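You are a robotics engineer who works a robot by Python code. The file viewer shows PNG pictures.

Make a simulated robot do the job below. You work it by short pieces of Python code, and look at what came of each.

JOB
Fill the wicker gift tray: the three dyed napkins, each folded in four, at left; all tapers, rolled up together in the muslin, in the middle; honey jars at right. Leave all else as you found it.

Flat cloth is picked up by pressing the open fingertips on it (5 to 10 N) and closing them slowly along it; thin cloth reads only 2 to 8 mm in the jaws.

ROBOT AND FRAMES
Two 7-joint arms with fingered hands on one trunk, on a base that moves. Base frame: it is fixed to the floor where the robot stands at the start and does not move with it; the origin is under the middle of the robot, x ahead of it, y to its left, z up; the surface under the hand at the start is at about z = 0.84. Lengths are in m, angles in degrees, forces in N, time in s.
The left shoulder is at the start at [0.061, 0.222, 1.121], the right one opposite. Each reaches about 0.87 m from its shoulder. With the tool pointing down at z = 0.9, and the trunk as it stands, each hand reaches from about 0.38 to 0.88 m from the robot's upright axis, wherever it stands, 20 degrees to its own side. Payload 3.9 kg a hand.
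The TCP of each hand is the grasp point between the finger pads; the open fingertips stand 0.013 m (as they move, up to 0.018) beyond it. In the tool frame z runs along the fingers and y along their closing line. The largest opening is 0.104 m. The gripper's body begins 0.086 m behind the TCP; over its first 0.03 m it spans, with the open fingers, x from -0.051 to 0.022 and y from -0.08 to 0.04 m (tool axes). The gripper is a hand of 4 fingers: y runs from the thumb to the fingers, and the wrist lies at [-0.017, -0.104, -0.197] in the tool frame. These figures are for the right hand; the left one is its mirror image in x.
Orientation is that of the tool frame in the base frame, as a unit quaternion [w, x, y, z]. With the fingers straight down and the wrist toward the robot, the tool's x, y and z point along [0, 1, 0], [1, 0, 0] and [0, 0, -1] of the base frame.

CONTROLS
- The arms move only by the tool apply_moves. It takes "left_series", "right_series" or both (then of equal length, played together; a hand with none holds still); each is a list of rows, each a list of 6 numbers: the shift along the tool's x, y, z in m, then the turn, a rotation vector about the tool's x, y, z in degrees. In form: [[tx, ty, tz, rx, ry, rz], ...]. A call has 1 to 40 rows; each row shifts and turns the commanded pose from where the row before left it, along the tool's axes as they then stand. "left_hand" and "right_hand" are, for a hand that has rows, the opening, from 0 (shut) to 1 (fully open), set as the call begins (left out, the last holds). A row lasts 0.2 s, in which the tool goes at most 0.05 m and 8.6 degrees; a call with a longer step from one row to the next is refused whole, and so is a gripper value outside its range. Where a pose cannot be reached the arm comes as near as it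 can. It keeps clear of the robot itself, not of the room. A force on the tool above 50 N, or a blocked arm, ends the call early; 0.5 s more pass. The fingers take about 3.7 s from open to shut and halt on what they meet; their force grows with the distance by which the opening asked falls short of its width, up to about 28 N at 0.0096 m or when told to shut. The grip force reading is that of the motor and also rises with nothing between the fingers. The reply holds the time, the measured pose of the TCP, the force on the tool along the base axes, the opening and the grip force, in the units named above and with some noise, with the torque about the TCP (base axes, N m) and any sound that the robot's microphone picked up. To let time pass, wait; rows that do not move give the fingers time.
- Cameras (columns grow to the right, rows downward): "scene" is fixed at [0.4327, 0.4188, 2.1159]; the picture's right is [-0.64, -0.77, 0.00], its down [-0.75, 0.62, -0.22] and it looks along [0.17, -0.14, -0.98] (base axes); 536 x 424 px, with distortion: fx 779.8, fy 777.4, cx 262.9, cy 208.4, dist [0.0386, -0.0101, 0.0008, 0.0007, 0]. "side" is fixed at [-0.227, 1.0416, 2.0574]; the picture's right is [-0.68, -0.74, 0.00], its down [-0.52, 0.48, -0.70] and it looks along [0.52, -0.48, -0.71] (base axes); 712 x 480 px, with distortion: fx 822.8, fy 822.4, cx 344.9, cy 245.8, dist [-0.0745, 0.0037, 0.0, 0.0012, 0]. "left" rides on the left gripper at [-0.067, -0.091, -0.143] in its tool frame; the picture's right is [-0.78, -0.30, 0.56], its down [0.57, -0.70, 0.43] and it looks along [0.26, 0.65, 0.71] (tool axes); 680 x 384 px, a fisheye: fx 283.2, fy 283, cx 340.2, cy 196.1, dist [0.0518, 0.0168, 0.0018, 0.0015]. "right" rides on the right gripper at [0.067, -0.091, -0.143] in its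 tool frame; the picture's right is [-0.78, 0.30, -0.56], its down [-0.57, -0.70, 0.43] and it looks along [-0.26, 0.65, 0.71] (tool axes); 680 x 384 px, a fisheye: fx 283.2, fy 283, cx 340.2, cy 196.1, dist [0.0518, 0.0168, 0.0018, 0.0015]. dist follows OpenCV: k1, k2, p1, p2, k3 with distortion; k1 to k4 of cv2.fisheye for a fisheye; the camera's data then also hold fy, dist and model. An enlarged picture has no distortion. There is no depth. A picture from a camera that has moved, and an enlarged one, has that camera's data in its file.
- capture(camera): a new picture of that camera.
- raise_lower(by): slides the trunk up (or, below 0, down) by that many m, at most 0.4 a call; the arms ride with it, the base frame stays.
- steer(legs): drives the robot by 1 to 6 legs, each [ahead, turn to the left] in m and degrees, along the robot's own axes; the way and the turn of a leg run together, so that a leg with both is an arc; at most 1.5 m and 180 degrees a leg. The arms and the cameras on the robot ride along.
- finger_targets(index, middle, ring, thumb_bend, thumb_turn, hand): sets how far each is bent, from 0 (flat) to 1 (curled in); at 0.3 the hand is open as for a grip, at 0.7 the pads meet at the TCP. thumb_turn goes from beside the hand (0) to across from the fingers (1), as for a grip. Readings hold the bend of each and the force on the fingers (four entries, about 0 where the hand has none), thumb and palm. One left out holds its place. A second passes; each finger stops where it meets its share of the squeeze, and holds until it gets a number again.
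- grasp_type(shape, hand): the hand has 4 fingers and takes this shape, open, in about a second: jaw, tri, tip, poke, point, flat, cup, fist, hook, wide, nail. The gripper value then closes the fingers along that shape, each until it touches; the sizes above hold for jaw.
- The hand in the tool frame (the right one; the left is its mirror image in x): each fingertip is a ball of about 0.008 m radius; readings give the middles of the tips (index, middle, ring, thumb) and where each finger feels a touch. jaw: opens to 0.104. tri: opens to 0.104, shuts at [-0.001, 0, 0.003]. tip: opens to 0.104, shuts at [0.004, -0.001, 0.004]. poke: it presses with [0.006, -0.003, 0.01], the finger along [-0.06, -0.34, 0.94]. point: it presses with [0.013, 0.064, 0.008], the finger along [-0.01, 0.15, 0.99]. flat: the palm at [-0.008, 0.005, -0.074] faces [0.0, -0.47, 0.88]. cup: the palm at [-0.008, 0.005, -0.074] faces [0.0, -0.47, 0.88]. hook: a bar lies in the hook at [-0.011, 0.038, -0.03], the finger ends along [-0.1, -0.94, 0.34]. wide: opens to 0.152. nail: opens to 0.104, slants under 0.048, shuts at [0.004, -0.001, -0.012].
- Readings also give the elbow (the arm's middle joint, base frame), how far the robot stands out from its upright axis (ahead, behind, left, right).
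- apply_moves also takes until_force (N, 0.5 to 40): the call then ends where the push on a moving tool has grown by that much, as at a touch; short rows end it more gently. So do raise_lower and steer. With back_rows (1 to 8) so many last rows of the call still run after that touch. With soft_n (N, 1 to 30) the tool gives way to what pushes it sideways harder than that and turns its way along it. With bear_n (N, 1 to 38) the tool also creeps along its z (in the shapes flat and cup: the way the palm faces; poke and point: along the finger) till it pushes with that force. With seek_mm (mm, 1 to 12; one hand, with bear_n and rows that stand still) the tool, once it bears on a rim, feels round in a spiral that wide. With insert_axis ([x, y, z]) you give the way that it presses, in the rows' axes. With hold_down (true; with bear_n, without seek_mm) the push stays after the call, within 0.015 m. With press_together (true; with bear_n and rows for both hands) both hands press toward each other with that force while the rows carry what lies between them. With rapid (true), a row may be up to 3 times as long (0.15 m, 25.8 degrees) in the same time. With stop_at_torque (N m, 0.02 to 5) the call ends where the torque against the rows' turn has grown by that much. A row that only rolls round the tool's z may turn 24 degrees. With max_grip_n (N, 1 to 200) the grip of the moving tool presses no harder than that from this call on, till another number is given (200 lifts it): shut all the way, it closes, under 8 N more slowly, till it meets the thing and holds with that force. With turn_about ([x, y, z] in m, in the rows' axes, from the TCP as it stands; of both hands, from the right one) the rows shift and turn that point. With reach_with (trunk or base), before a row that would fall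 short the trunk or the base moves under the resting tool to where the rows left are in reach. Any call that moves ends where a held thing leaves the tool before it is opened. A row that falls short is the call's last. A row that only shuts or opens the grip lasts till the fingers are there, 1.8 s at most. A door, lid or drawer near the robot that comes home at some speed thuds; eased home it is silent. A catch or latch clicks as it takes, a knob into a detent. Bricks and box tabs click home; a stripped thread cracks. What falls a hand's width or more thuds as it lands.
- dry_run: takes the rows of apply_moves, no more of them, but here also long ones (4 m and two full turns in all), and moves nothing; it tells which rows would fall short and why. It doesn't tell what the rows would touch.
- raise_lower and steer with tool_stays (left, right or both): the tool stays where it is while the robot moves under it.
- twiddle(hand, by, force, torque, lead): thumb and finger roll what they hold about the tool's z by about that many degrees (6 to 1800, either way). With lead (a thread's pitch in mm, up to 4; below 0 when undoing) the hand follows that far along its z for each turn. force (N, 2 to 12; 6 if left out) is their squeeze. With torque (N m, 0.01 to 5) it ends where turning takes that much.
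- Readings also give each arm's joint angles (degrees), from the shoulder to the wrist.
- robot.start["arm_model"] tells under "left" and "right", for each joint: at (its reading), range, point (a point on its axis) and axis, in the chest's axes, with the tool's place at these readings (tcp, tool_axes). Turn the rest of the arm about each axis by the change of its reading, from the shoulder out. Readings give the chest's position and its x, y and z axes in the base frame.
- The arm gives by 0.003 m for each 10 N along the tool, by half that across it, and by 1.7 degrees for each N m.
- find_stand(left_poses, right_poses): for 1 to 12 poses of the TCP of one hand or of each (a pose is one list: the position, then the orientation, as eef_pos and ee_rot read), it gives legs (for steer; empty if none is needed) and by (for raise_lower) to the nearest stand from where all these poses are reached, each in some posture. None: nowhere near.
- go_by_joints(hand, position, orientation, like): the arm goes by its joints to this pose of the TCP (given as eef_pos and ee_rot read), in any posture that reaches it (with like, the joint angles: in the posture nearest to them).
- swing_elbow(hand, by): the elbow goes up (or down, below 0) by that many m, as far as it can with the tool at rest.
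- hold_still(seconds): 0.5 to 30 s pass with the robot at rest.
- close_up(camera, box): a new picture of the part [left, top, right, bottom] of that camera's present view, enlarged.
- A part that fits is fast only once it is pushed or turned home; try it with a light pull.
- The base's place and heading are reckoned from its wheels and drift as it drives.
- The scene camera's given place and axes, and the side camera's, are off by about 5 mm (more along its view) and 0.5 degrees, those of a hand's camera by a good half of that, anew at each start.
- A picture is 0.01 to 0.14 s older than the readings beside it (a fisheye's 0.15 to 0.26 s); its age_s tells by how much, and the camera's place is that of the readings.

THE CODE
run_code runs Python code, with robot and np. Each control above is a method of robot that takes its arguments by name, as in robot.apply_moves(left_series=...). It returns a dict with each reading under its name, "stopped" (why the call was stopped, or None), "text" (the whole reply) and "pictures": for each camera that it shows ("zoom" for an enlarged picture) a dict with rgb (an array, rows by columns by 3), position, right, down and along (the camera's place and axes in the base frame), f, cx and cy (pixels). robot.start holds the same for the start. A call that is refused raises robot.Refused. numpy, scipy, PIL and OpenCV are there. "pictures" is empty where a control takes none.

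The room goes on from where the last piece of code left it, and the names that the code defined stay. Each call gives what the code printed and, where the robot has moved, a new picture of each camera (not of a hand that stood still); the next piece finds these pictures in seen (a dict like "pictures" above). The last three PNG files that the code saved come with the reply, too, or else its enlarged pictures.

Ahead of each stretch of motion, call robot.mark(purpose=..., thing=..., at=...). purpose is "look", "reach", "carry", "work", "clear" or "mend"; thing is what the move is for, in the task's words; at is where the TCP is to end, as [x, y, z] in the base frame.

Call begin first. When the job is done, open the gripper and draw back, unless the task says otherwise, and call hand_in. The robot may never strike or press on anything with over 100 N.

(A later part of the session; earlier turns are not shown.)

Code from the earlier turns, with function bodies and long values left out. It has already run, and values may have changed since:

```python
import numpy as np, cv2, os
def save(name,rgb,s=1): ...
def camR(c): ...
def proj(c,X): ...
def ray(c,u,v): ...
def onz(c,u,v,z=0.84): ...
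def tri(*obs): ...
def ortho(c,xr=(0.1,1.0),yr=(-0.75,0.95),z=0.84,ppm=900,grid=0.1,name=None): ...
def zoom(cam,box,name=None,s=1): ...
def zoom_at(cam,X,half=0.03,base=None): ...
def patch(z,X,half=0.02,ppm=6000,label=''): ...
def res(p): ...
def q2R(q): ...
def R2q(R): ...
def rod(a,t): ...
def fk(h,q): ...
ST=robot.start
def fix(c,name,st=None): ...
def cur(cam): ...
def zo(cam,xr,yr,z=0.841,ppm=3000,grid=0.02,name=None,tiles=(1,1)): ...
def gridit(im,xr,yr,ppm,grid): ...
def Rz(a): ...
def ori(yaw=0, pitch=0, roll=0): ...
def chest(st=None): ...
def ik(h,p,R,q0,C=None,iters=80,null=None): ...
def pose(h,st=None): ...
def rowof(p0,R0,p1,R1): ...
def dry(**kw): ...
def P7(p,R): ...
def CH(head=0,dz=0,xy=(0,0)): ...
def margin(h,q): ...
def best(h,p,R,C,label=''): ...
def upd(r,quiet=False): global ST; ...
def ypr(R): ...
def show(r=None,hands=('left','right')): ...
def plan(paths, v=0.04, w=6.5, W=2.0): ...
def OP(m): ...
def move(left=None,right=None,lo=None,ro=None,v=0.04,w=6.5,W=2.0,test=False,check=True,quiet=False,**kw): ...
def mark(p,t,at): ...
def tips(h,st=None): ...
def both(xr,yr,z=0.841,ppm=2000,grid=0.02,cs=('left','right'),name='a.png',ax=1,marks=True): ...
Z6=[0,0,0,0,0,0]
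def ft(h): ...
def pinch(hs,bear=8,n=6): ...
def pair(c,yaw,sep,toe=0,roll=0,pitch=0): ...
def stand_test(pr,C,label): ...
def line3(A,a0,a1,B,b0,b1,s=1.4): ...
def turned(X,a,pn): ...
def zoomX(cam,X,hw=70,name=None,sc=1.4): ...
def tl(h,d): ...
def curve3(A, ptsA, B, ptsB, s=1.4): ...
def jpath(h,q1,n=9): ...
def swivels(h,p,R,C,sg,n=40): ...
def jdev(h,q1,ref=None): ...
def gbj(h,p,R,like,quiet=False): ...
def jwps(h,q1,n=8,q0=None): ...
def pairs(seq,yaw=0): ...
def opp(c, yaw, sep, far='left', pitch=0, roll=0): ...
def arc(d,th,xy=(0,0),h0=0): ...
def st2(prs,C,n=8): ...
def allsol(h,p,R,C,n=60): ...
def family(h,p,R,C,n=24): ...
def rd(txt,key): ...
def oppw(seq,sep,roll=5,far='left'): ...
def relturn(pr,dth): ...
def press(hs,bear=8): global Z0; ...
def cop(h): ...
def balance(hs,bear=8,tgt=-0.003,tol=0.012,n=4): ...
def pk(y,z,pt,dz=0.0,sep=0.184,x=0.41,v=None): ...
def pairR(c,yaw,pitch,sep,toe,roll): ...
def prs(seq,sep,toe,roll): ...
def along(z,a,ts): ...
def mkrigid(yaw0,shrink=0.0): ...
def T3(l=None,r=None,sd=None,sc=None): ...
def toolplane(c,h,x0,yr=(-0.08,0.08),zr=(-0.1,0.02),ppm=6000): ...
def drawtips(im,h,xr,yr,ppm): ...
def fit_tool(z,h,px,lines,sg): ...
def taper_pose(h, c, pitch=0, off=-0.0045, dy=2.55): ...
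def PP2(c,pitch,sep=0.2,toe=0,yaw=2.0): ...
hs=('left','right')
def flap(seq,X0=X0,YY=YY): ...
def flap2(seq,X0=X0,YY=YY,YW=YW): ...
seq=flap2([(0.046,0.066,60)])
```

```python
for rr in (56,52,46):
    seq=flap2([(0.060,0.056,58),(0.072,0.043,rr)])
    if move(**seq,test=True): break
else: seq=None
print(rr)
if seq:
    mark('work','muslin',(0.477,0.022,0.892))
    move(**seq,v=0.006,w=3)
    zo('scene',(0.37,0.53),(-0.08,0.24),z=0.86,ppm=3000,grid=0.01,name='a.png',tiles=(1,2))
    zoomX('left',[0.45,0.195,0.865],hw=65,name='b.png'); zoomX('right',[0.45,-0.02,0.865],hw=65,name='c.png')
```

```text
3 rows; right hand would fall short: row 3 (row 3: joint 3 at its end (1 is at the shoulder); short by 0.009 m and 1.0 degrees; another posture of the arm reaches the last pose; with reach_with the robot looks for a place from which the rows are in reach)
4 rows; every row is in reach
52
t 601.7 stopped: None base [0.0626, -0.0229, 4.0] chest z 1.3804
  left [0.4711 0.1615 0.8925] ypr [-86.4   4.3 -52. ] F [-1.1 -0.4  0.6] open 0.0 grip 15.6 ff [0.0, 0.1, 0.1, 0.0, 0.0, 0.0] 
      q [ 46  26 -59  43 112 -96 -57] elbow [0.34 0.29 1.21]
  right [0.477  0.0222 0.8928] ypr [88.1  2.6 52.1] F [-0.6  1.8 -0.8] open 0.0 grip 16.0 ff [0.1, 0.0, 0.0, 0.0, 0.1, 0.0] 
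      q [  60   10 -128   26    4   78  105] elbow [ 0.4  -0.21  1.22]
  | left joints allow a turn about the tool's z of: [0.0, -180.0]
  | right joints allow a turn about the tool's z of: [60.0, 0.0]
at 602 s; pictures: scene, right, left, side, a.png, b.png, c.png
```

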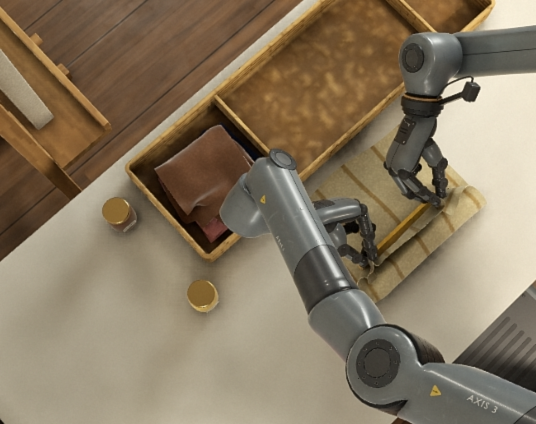

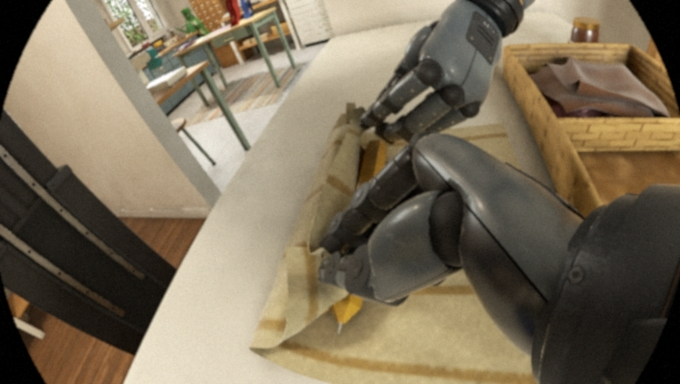

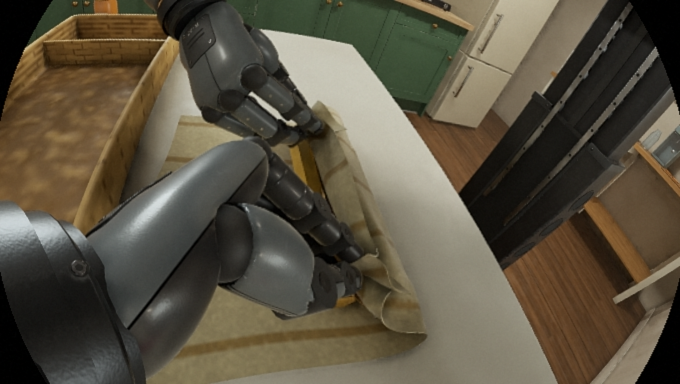

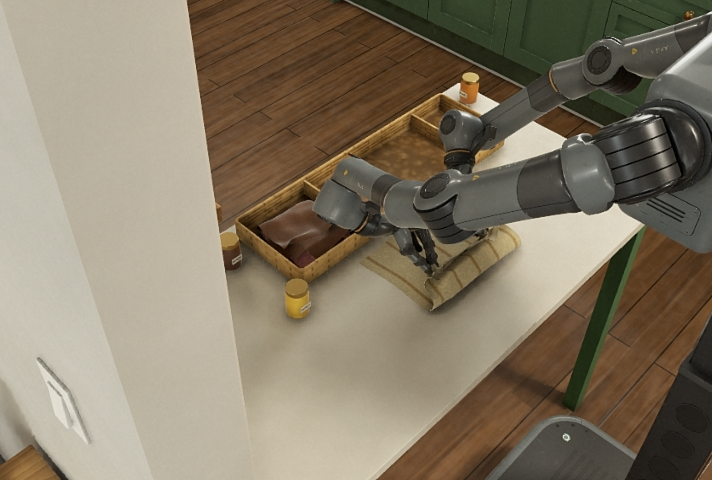

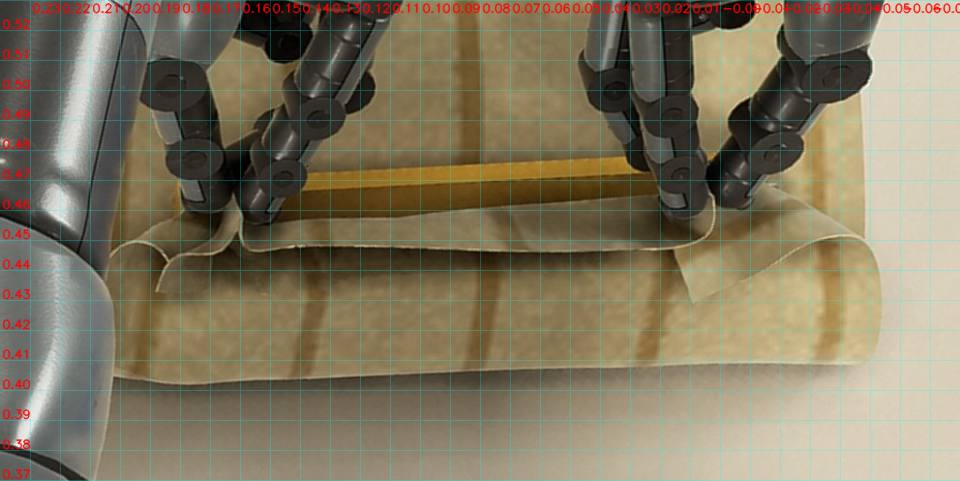

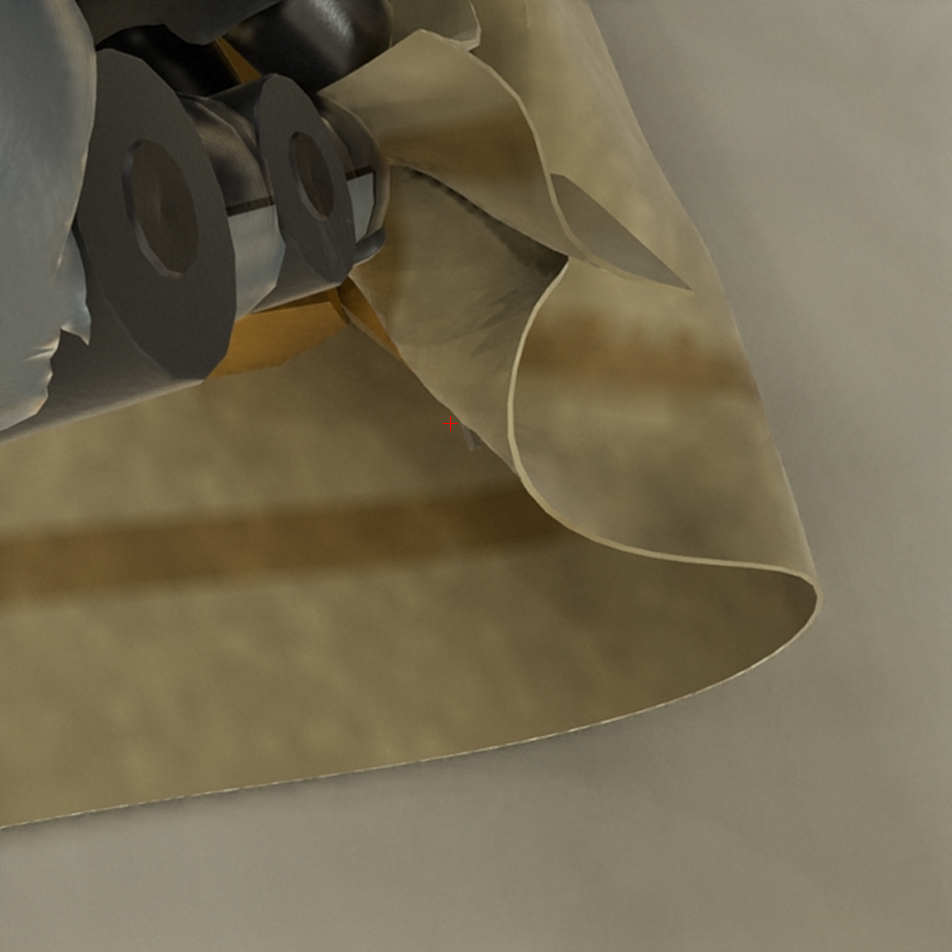

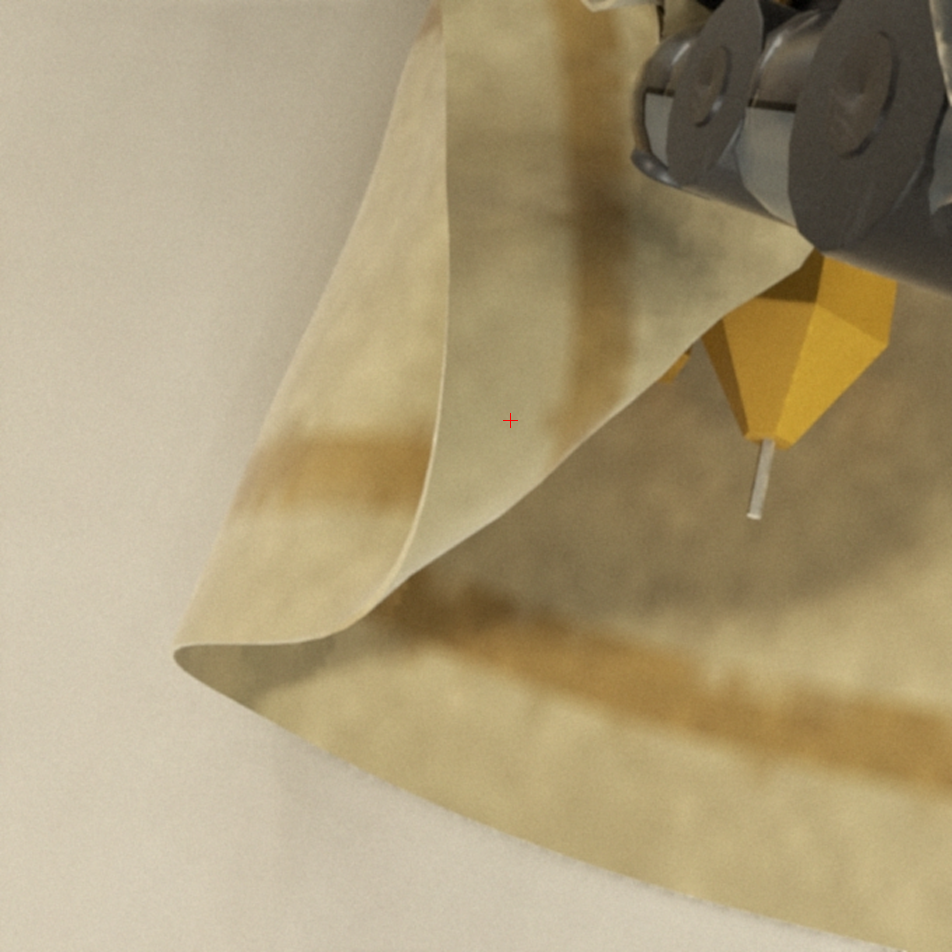

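```python
seq=flap2([(0.083,0.052,44,0.008,0.008),(0.09,0.085,28,0.02,0.015)])
if move(**seq,test=True):
    mark('clear','muslin',(0.49,0.007,0.937))
    upd(robot.apply_moves(left_series=[Z6]*3,right_series=[Z6]*3,left_hand=OP(0.022),right_hand=OP(0.022)),True)
    move(**seq,w=4)
    zo('scene',(0.37,0.64),(-0.08,0.24),z=0.86,ppm=3000,grid=0.01,name='a.png',tiles=(2,2))
    zoomX('left',[0.44,0.17,0.865],hw=65,name='b.png'); zoomX('right',[0.44,0.0,0.865],hw=65,name='c.png')
```

```text
7 rows; every row is in reach
t 605.4 stopped: None base [0.0626, -0.0229, 4.0] chest z 1.3813
  left [0.4873 0.1761 0.9367] ypr [-84.9   2.7 -27.6] F [-0.9  0.3 -0.4] open 0.0234 grip 0.1 ff [0.0, 0.0, 0.0, 0.0, 0.0, 0.1] 
      q [ 38  51 -56  87 107 -75 -52] elbow [0.28 0.41 1.25]
  right [0.4911 0.0068 0.9367] ypr [87.2  1.4 27.7] F [-0.4  0.9 -0.5] open 0.0231 grip 0.1 ff [0.1, 0.0, 0.0, 0.0, 0.1, 0.0] 
      q [  75   36 -120   75  -12   41  101] elbow [ 0.44 -0.31  1.33]
  | left joints allow a turn about the tool's z of: [120.0, -230.0]
  | right joints allow a turn about the tool's z of: [50.0, -60.0]
at 605 s; pictures: scene, right, left, side, a.png, b.png, c.png
```

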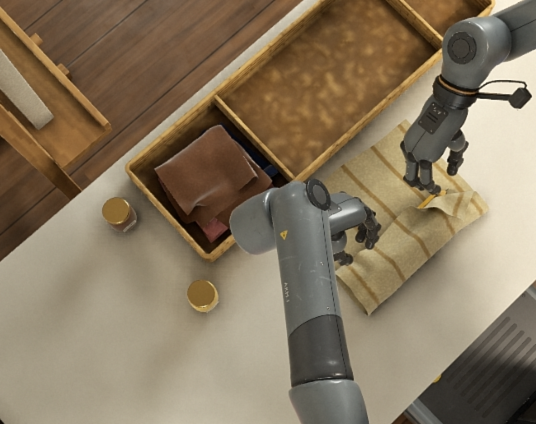

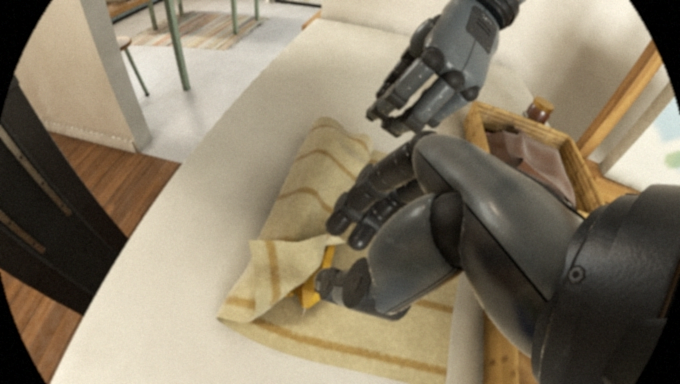

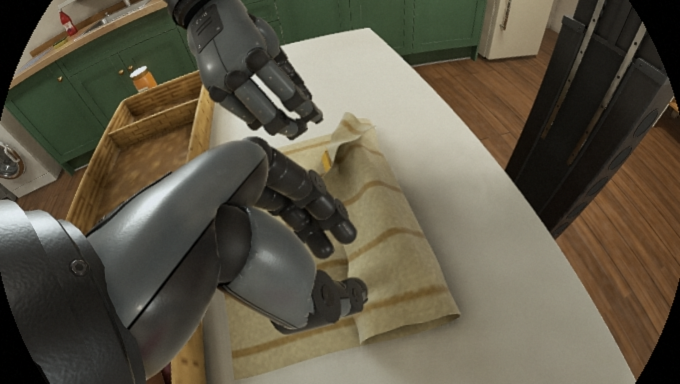

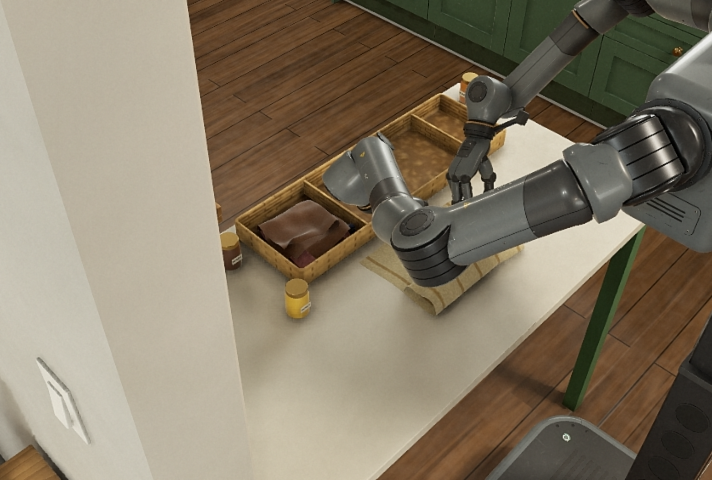

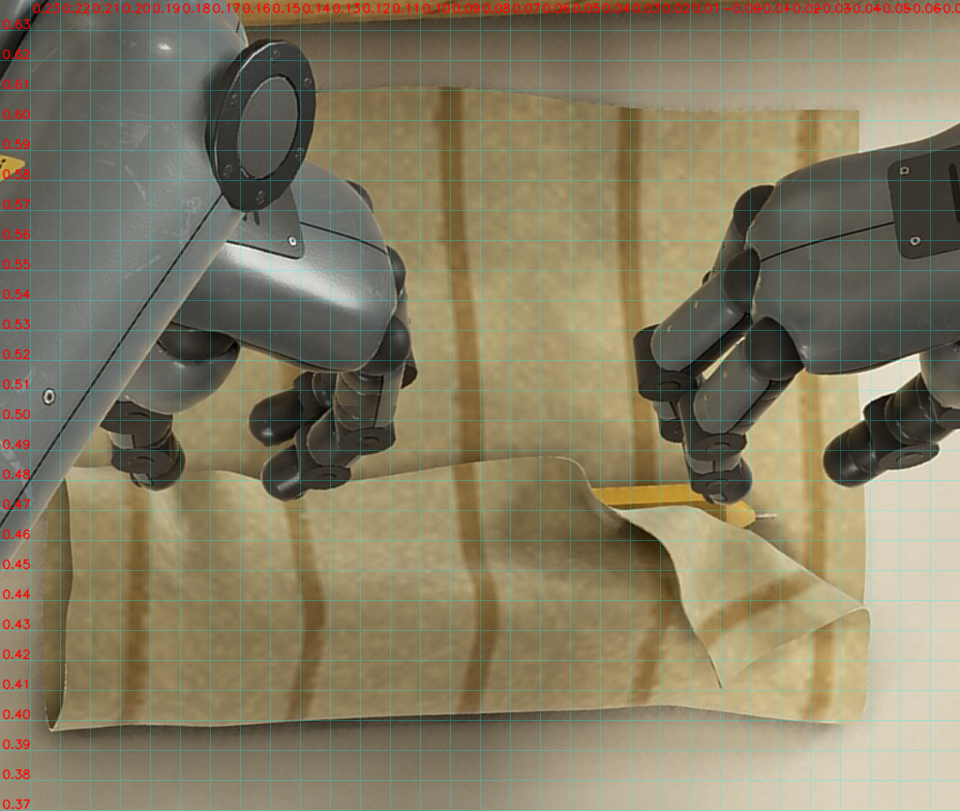

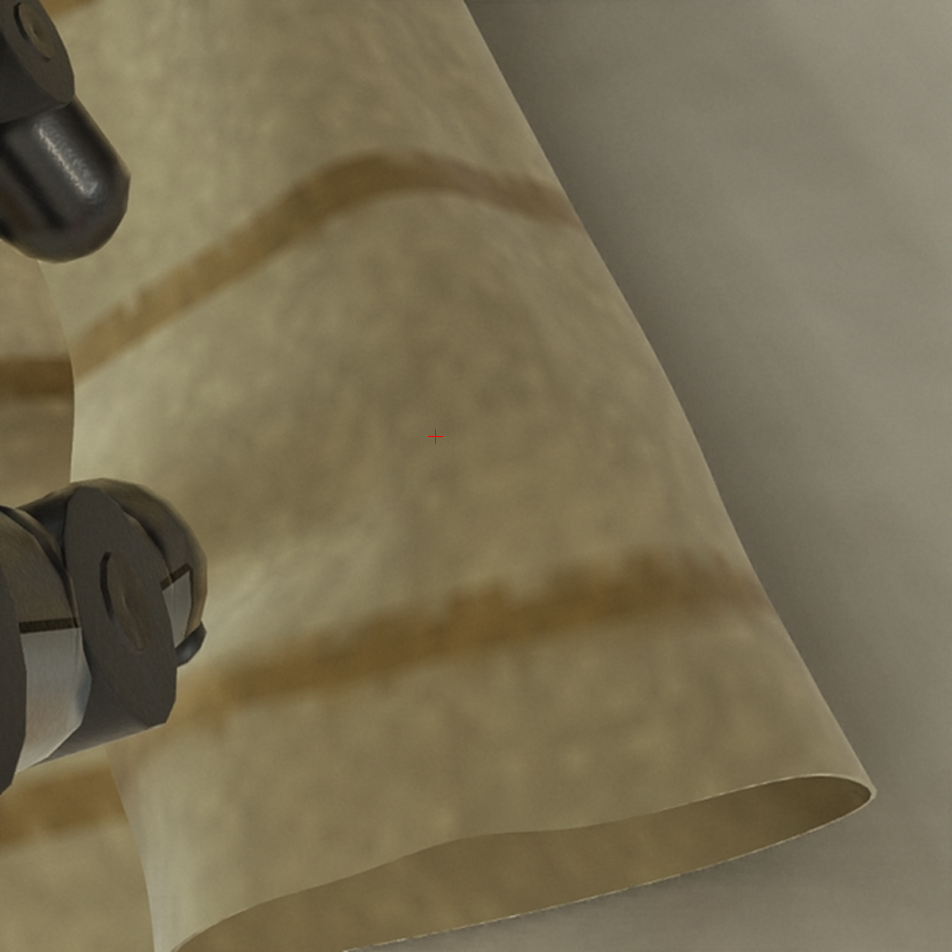

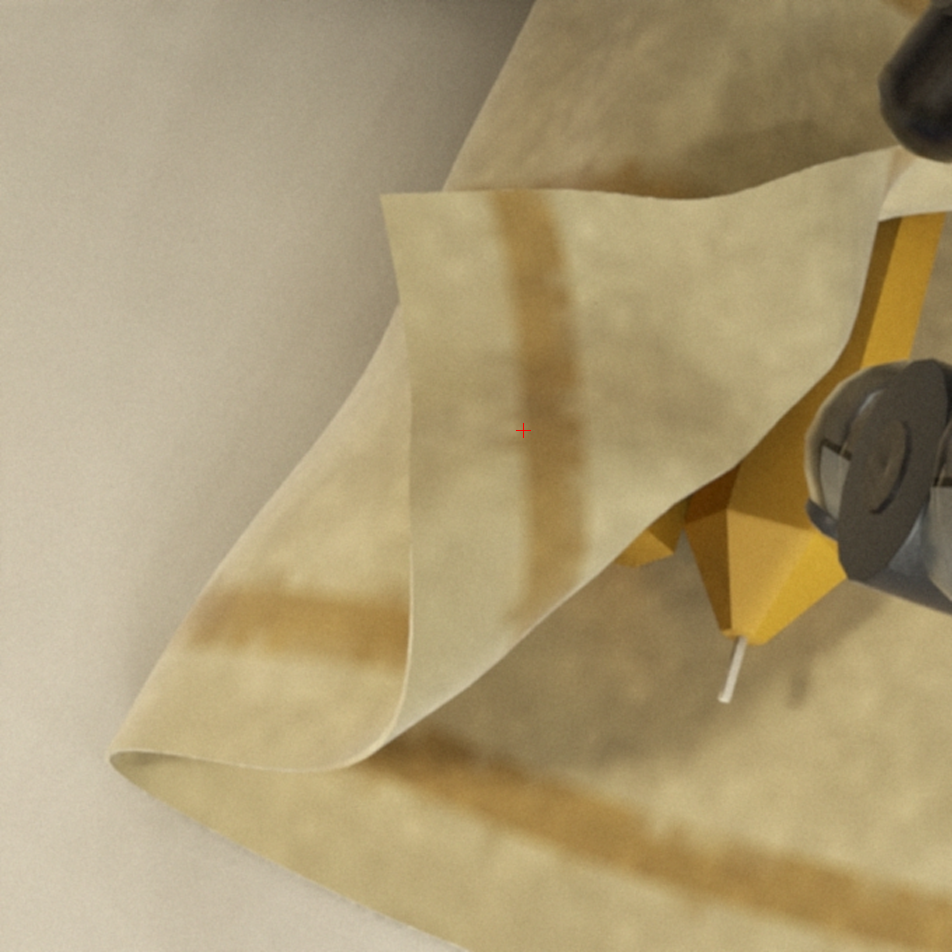

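```python
zr=zoomX('right',[0.44,0.0,0.865],hw=65); zl=zoomX('left',[0.44,0.0,0.88],hw=45,name='a.png'); zc=zoomX('scene',[0.44,0.0,0.88],hw=45,name='b.png')
```

```text
at 605 s; pictures: a.png, b.png
```

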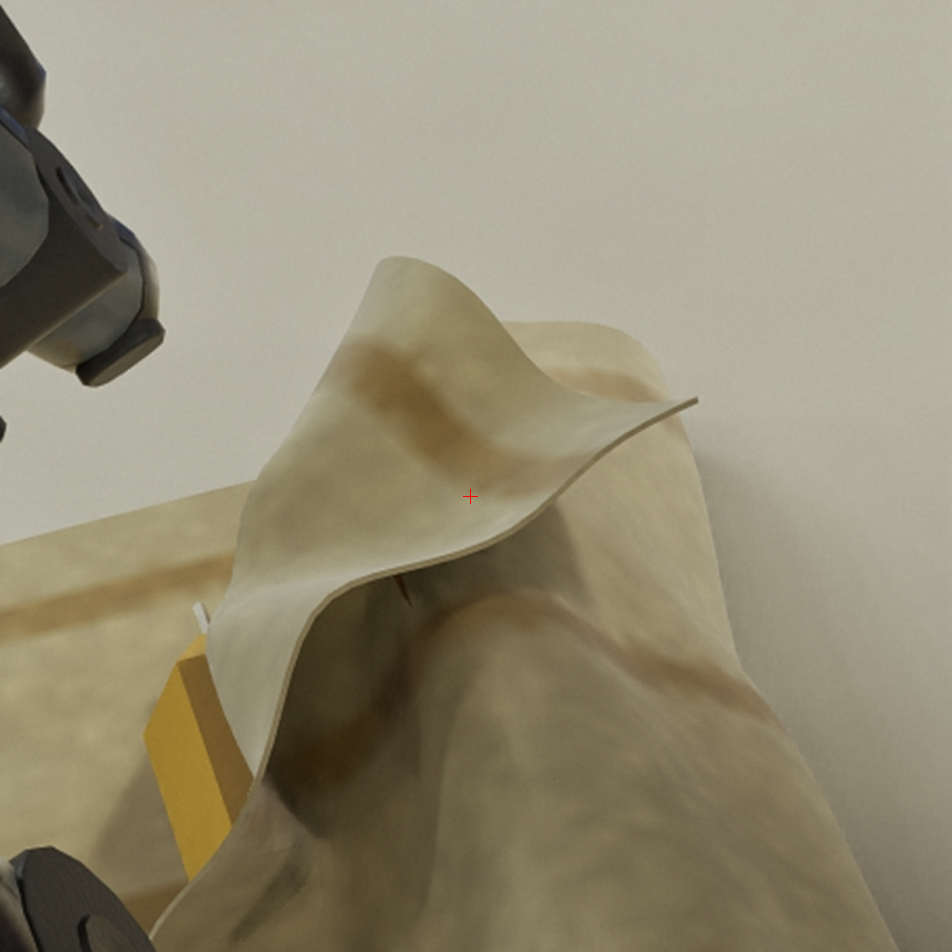

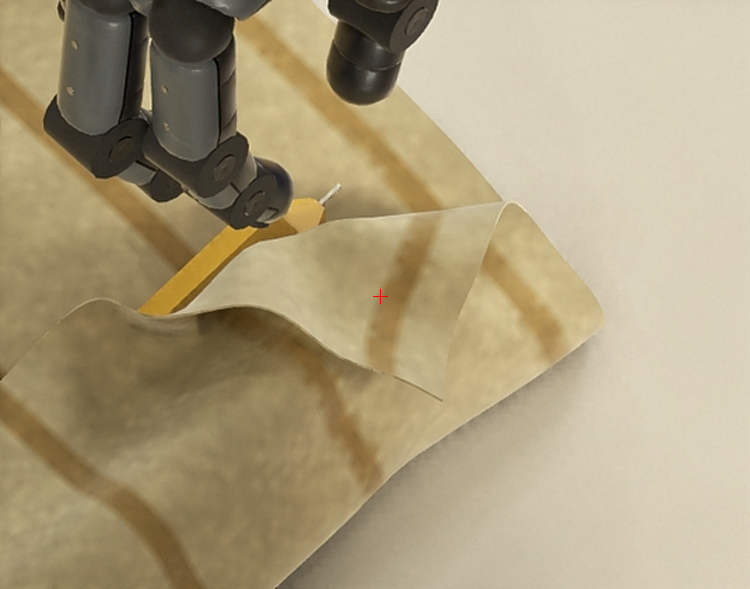

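```python
print('corner',T3((697,400),(382,196),sc=(442,400)))
print('s5 hem',T3((520,528),(521,191),sc=(378,372)))
print('fold side',T3((400,258),(380,748),sc=(512,202)))
print('hem s4', T3((320,603),(890,150),sc=(255,308)))
```

```text
corner (array([0.4149, 0.0116, 0.8945]), [0.001, 0.0034, 0.0036])
s5 hem (array([0.4325, 0.0185, 0.8904]), [0.0058, 0.0017, 0.0062])
fold side (array([ 0.4393, -0.0427,  0.8818]), [0.0025, 0.0044, 0.0033])
hem s4 (array([0.4659, 0.0344, 0.9006]), [0.0025, 0.011, 0.0087])
at 605 s; pictures: none, as the robot has not moved
```

```python
Rr=[((0.42,0.014,0.93),ori(85,0,8),0.03),((0.386,0.015,0.915),ori(82,0,0),0.02),((0.385,0.015,0.889),ori(80,0,0),0.015),((0.401,0.012,0.896),None,0.012),((0.419,0.009,0.906),None,0.012),((0.46,-0.004,0.906),ori(80),0.015),((0.505,-0.018,0.897),ori(85),0.015)]
hL=np.array([0.580,0.192,0.88])
L=[((0.52,0.185,0.92),ori(-87,0,-12),0.03),((0.56,0.19,0.90),ori(-88,0,-3),0.03),(hL,ori(-88,0,0),0.03)]+[(None,None)]*4
if move(left=L,right=Rr,test=True):
    mark('mend','muslin',(0.505,-0.018,0.897))
    move(left=L,right=Rr,lo=0.038,ro=0.012)
    zo('scene',(0.37,0.64),(-0.08,0.24),z=0.86,ppm=3000,grid=0.01,name='a.png',tiles=(2,2))
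```

```text
18 rows; every row is in reach
t 609.4 stopped: None base [0.0626, -0.0229, 4.0] chest z 1.3809
  left [0.5805 0.1922 0.8795] ypr [-87.9   0.3  -0.2] F [-0.5  0.2 -0.5] open 0.0381 grip 0.0 ff [0.1, 0.1, 0.1, 0.1, 0.1, 0.1] 
      q [ 36  45 -53  78  96 -58 -74] elbow [0.28 0.39 1.22]
  right [ 0.5057 -0.0179  0.8967] ypr [85.1 -0.  -0.2] F [-0.3  0.4 -0.2] open 0.0117 grip 0.0 ff [0.0, 0.0, 0.0, 0.1, 0.0, 0.0] 
      q [  70   46 -117   90  -30    9   95] elbow [ 0.42 -0.36  1.33]
  | left joints allow a turn about the tool's z of: [120.0, -250.0]
  | right joints allow a turn about the tool's z of: [170.0, -300.0]
at 609 s; pictures: scene, right, left, side, a.png
```

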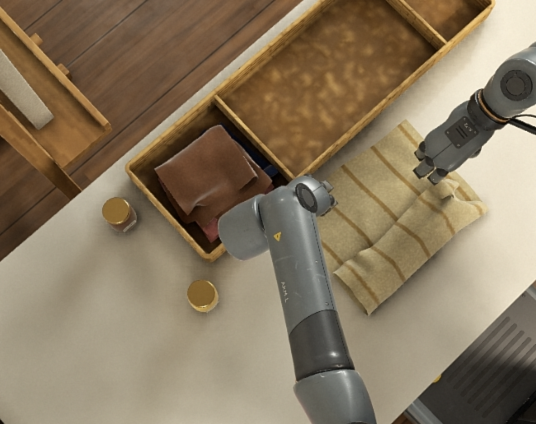

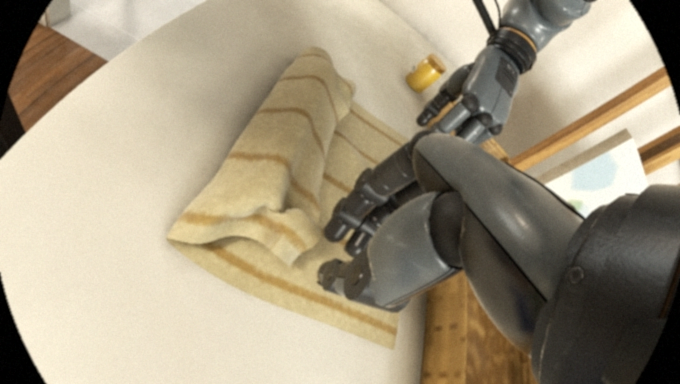

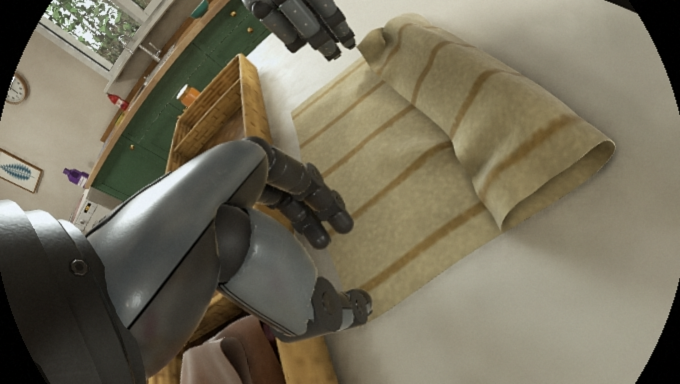

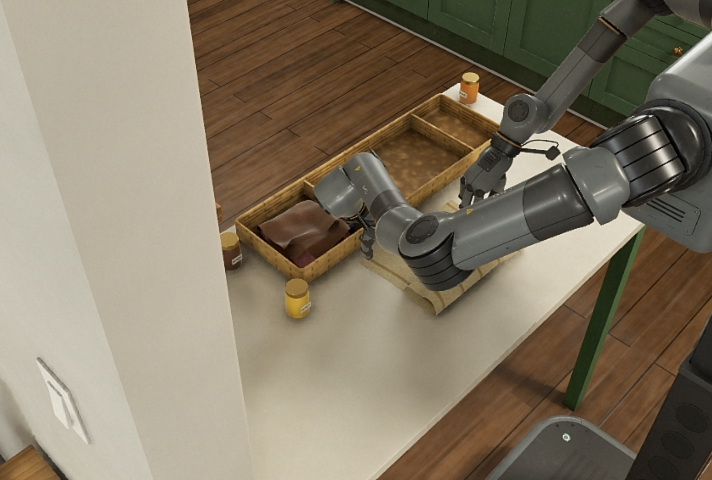

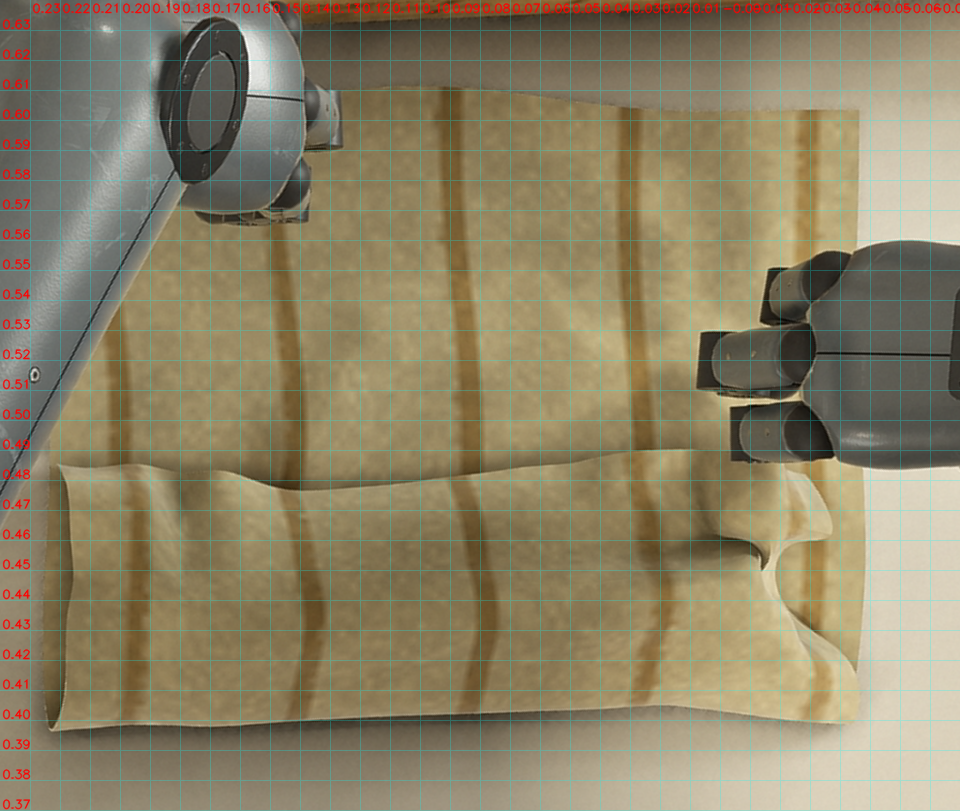

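```python
hR=np.array([0.586,-0.008,0.88])
mark('reach','muslin',hR)
move(right=[((0.56,-0.012,0.895),ori(88,0)),(hR,ori(90,0))],ro=0.038,v=0.02)
a=zo('left',(0.53,0.66),(0.12,0.26),z=0.842,ppm=4000,grid=0.01); drawtips(a,'left',(0.53,0.66),(0.12,0.26),4000)
b=zo('right',(0.53,0.66),(-0.08,0.06),z=0.844,ppm=4000,grid=0.01); drawtips(b,'right',(0.53,0.66),(-0.08,0.06),4000)
save('a.png',np.concatenate([a,b],1))
```

```text
t 611.0 stopped: None base [0.0626, -0.0229, 4.0] chest z 1.3809
  right [ 0.586  -0.008   0.8798] ypr [89.9  0.1  0.2] F [0.1 0.3 0.2] open 0.0369 grip 0.0 ff [0.1, 0.0, 0.1, 0.1, 0.0, 0.0] 
      q [  66   35 -111   65  -24   26   85] elbow [ 0.42 -0.32  1.29]
  | right joints allow a turn about the tool's z of: [200.0, -50.0]
at 611 s; pictures: scene, right, side, a.png
```

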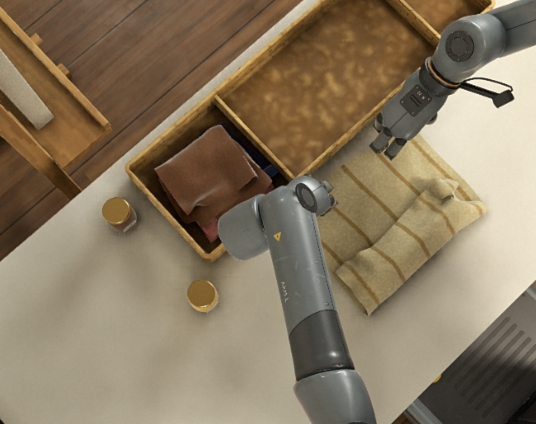

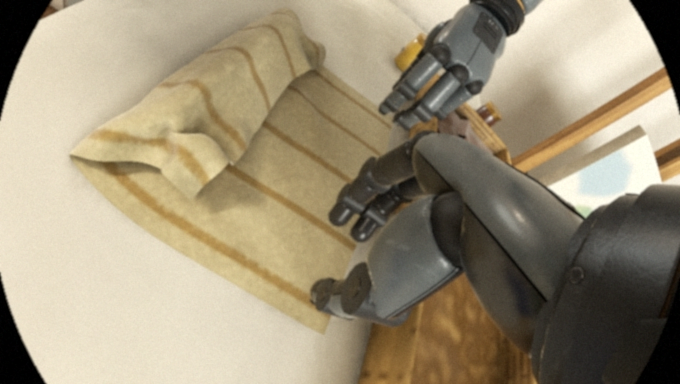

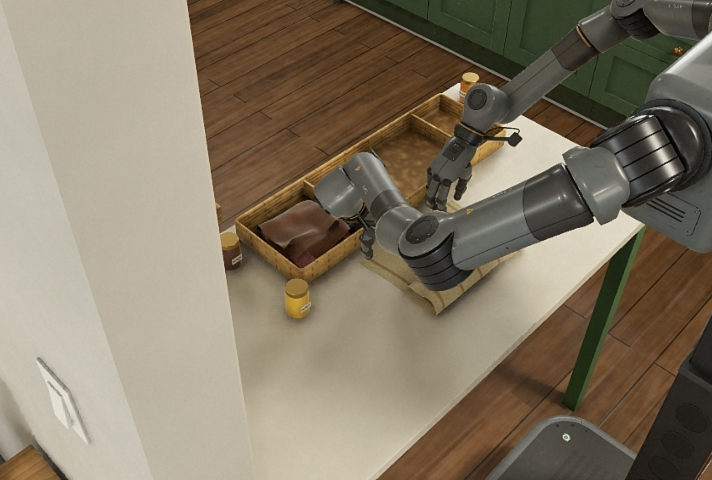

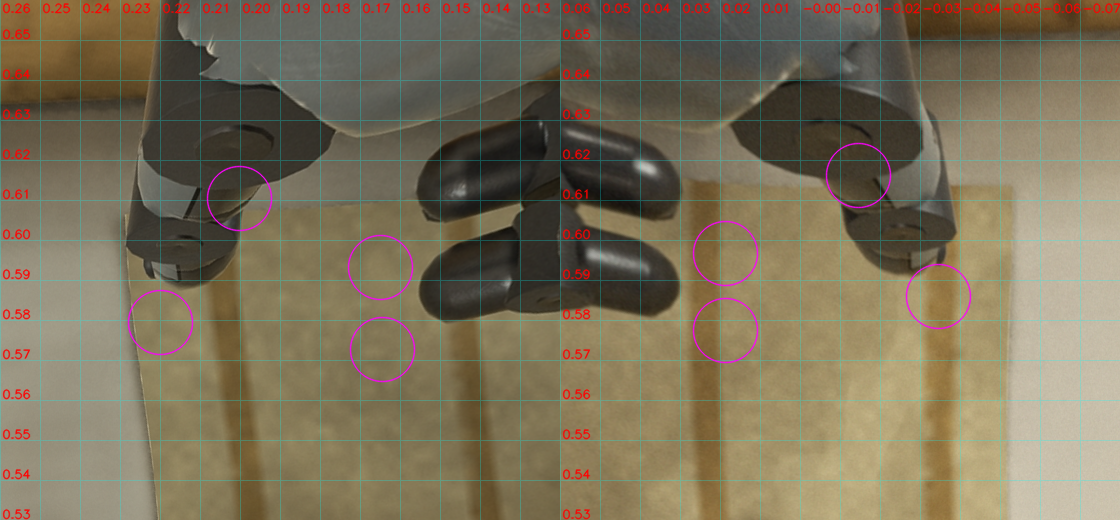

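```python
mark('reach','muslin',(0.594,-0.012,0.855))
move(right=[((0.593,-0.0115,0.868),ori(90,0)),((0.594,-0.012,0.8595),ori(90,0))],v=0.01,quiet=True)
press(('right',)); ok=balance(('right',)); print(ok); show(None,('right',))
if ok:
    rows=[[0,-0.0016,0,0,0,0]]*7+[Z6]*2
    upd(robot.apply_moves(right_series=rows,right_hand=0,bear_n=8,max_grip_n=16),True); show(None,('right',)); print(ST['right_fingertips'])
zoomX('right',pose('right')[0],hw=70,name='b.png')
a=zo('left',(0.53,0.66),(0.10,0.24),z=0.842,ppm=4000,grid=0.01); drawtips(a,'left',(0.53,0.66),(0.10,0.24),4000); save('a.png',a)
```

```text
cop {'right': -0.017} [np.float64(-0.2)]
cop {'right': 0.0082} [np.float64(-0.3)]
True
t 614.4 stopped: None base [0.0626, -0.0229, 4.0] chest z 1.3805
  right [ 0.594  -0.0103  0.8547] ypr [90.2 -0.3 -0.2] F [ 0.  -0.2  8.6] open 0.0366 grip 0.1 ff [0.0, 0.0, 0.0, 0.1, 0.0, 0.0] 
      q [  62   31 -109   57  -22   29   80] elbow [ 0.42 -0.3   1.27]
  | right joints allow a turn about the tool's z of: [190.0, -40.0]
t 616.7 stopped: None base [0.0626, -0.0229, 4.0] chest z 1.3805
  right [ 0.5934 -0.0201  0.8549] ypr [90.2 -0.5 -0. ] F [-0.9  2.2  7.1] open 0.0 grip 16.5 ff [0.0, 0.0, 0.0, 0.1, 0.0, 0.0] 
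      q [  61   33 -109   58  -22   29   79] elbow [ 0.42 -0.31  1.27]
  | right joints allow a turn about the tool's z of: [190.0, -40.0]
[[0.0067, 0.0056, 0.0046], [-0.0111, 0.0021, 0.0033], [-0.0301, -0.0069, -0.0592], [0.0001, -0.0102, 0.0023]]
at 617 s; pictures: scene, right, side, b.png, a.png
```

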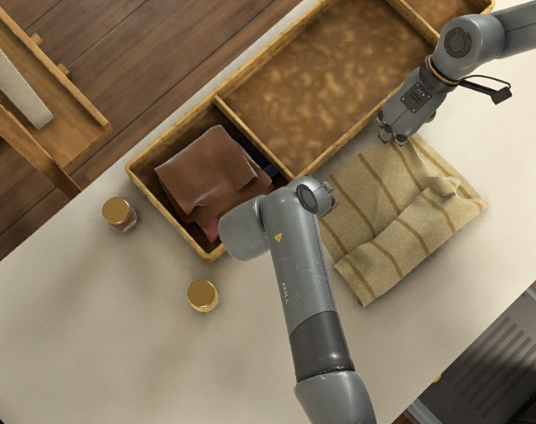

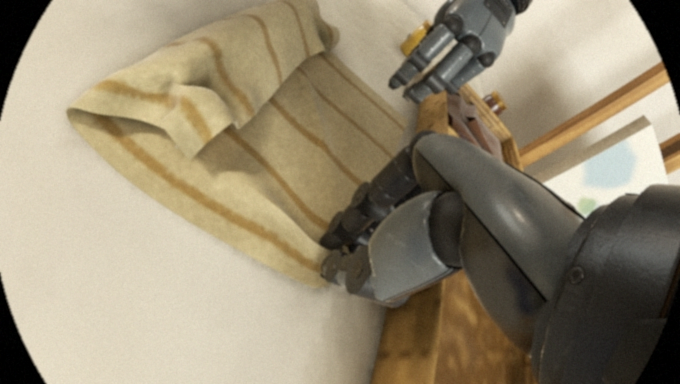

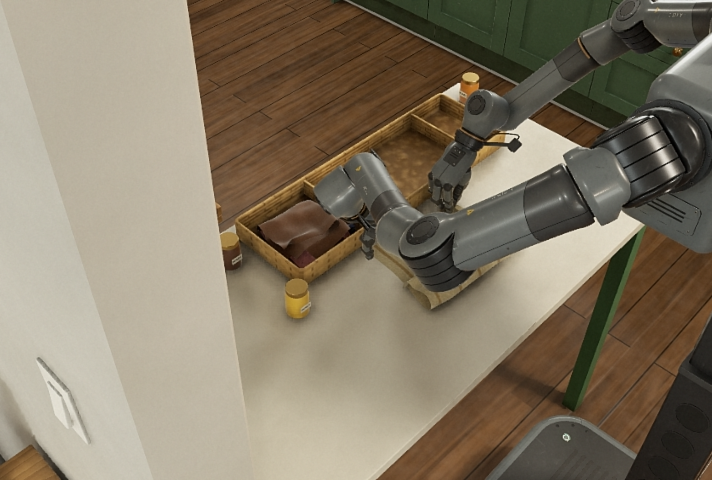

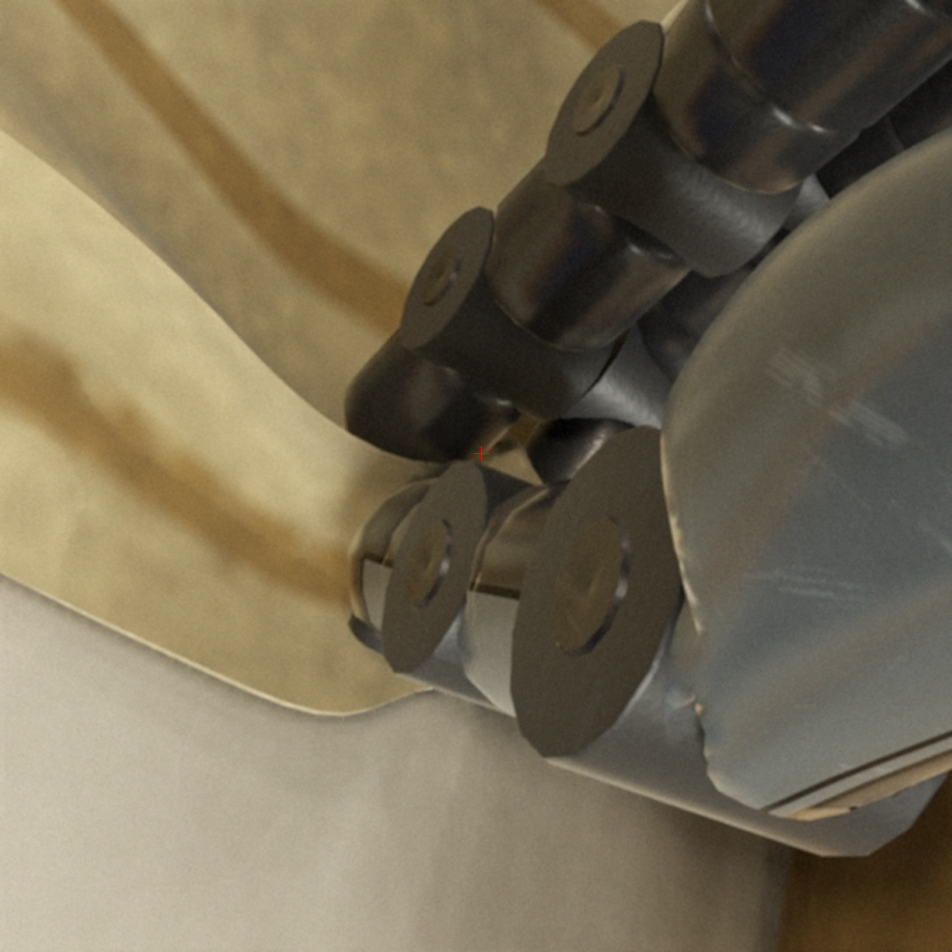

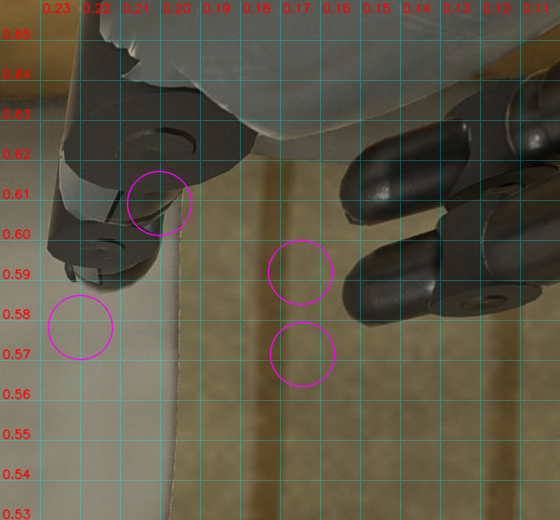

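```python
mark('reach','muslin',(0.591,0.154,0.853))
r=move(left=[((0.588,0.157,0.872),ori(-89,-0.3)),((0.5905,0.154,0.858),ori(-89,-0.3))],v=0.012,quiet=True)
press(('left',)); ok=balance(('left',)); print(ok); show(None,('left',))
if ok:
    pR,RR=pose('right')
    move(right=[(pR+[-0.001,0.008,0.008],RR),(pR+[-0.002,0.032,0.010],RR)],v=0.012,quiet=True)
    rows=[[0,-0.0016,0,0,0,0]]*7+[Z6]*2
    upd(robot.apply_moves(left_series=rows,left_hand=0,bear_n=8,max_grip_n=16),True); show(None,hs); print(ST['left_fingertips'],ST['right_fingertips'])
zoomX('left',pose('left')[0],hw=70,name='a.png'); zoomX('right',pose('right')[0],hw=70,name='b.png')
zo('scene',(0.37,0.66),(-0.08,0.25),z=0.86,ppm=2800,grid=0.01,name='c.png',tiles=(2,2))
```

```text
cop {'left': 0.0141} [np.float64(-0.9)]
cop {'left': -0.0045} [np.float64(-0.9)]
True
t 620.5 stopped: None base [0.0626, -0.0229, 4.0] chest z 1.3803
  left [0.5908 0.1534 0.8513] ypr [-89.2  -0.9   0.1] F [-1.2  1.2  8.5] open 0.0357 grip 0.0 ff [0.1, 0.1, 0.0, 0.0, 4.7, 0.0] 
      q [ 39  37 -56  68  96 -57 -77] elbow [0.31 0.35 1.21]
  | left joints allow a turn about the tool's z of: [40.0, -160.0]
t 624.3 stopped: None base [0.0626, -0.0229, 4.0] chest z 1.3801
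  left [0.5913 0.1626 0.8512] ypr [-89.2  -0.9  -0. ] F [-0.9 -1.9  8.2] open 0.0 grip 15.9 ff [0.0, 0.0, 0.0, 0.0, 0.9, 0.1] 
      q [ 38  37 -55  68  96 -58 -79] elbow [0.3  0.35 1.21]
  right [0.5907 0.0087 0.8607] ypr [90.2 -0.2 -0.1] F [-0.1  0.9 -0.1] open 0.0 grip 16.2 ff [0.0, 0.1, 0.0, 0.1, 0.0, 0.1] 
      q [  64   30 -110   58  -23   28   83] elbow [ 0.42 -0.29  1.27]
  | left joints allow a turn about the tool's z of: [40.0, -170.0]
[[-0.0068, 0.0038, 0.0043], [0.0108, 0.0015, 0.0036], [0.0298, -0.0068, -0.0562], [0.0001, -0.0103, 0.0038]] [[0.0069, 0.0047, 0.0043], [-0.0111, 0.0021, 0.0033], [-0.03, -0.0045, -0.0637], [0.0002, -0.0093, 0.0028]]
at 625 s; pictures: scene, right, left, side, a.png, b.png, c.png
```

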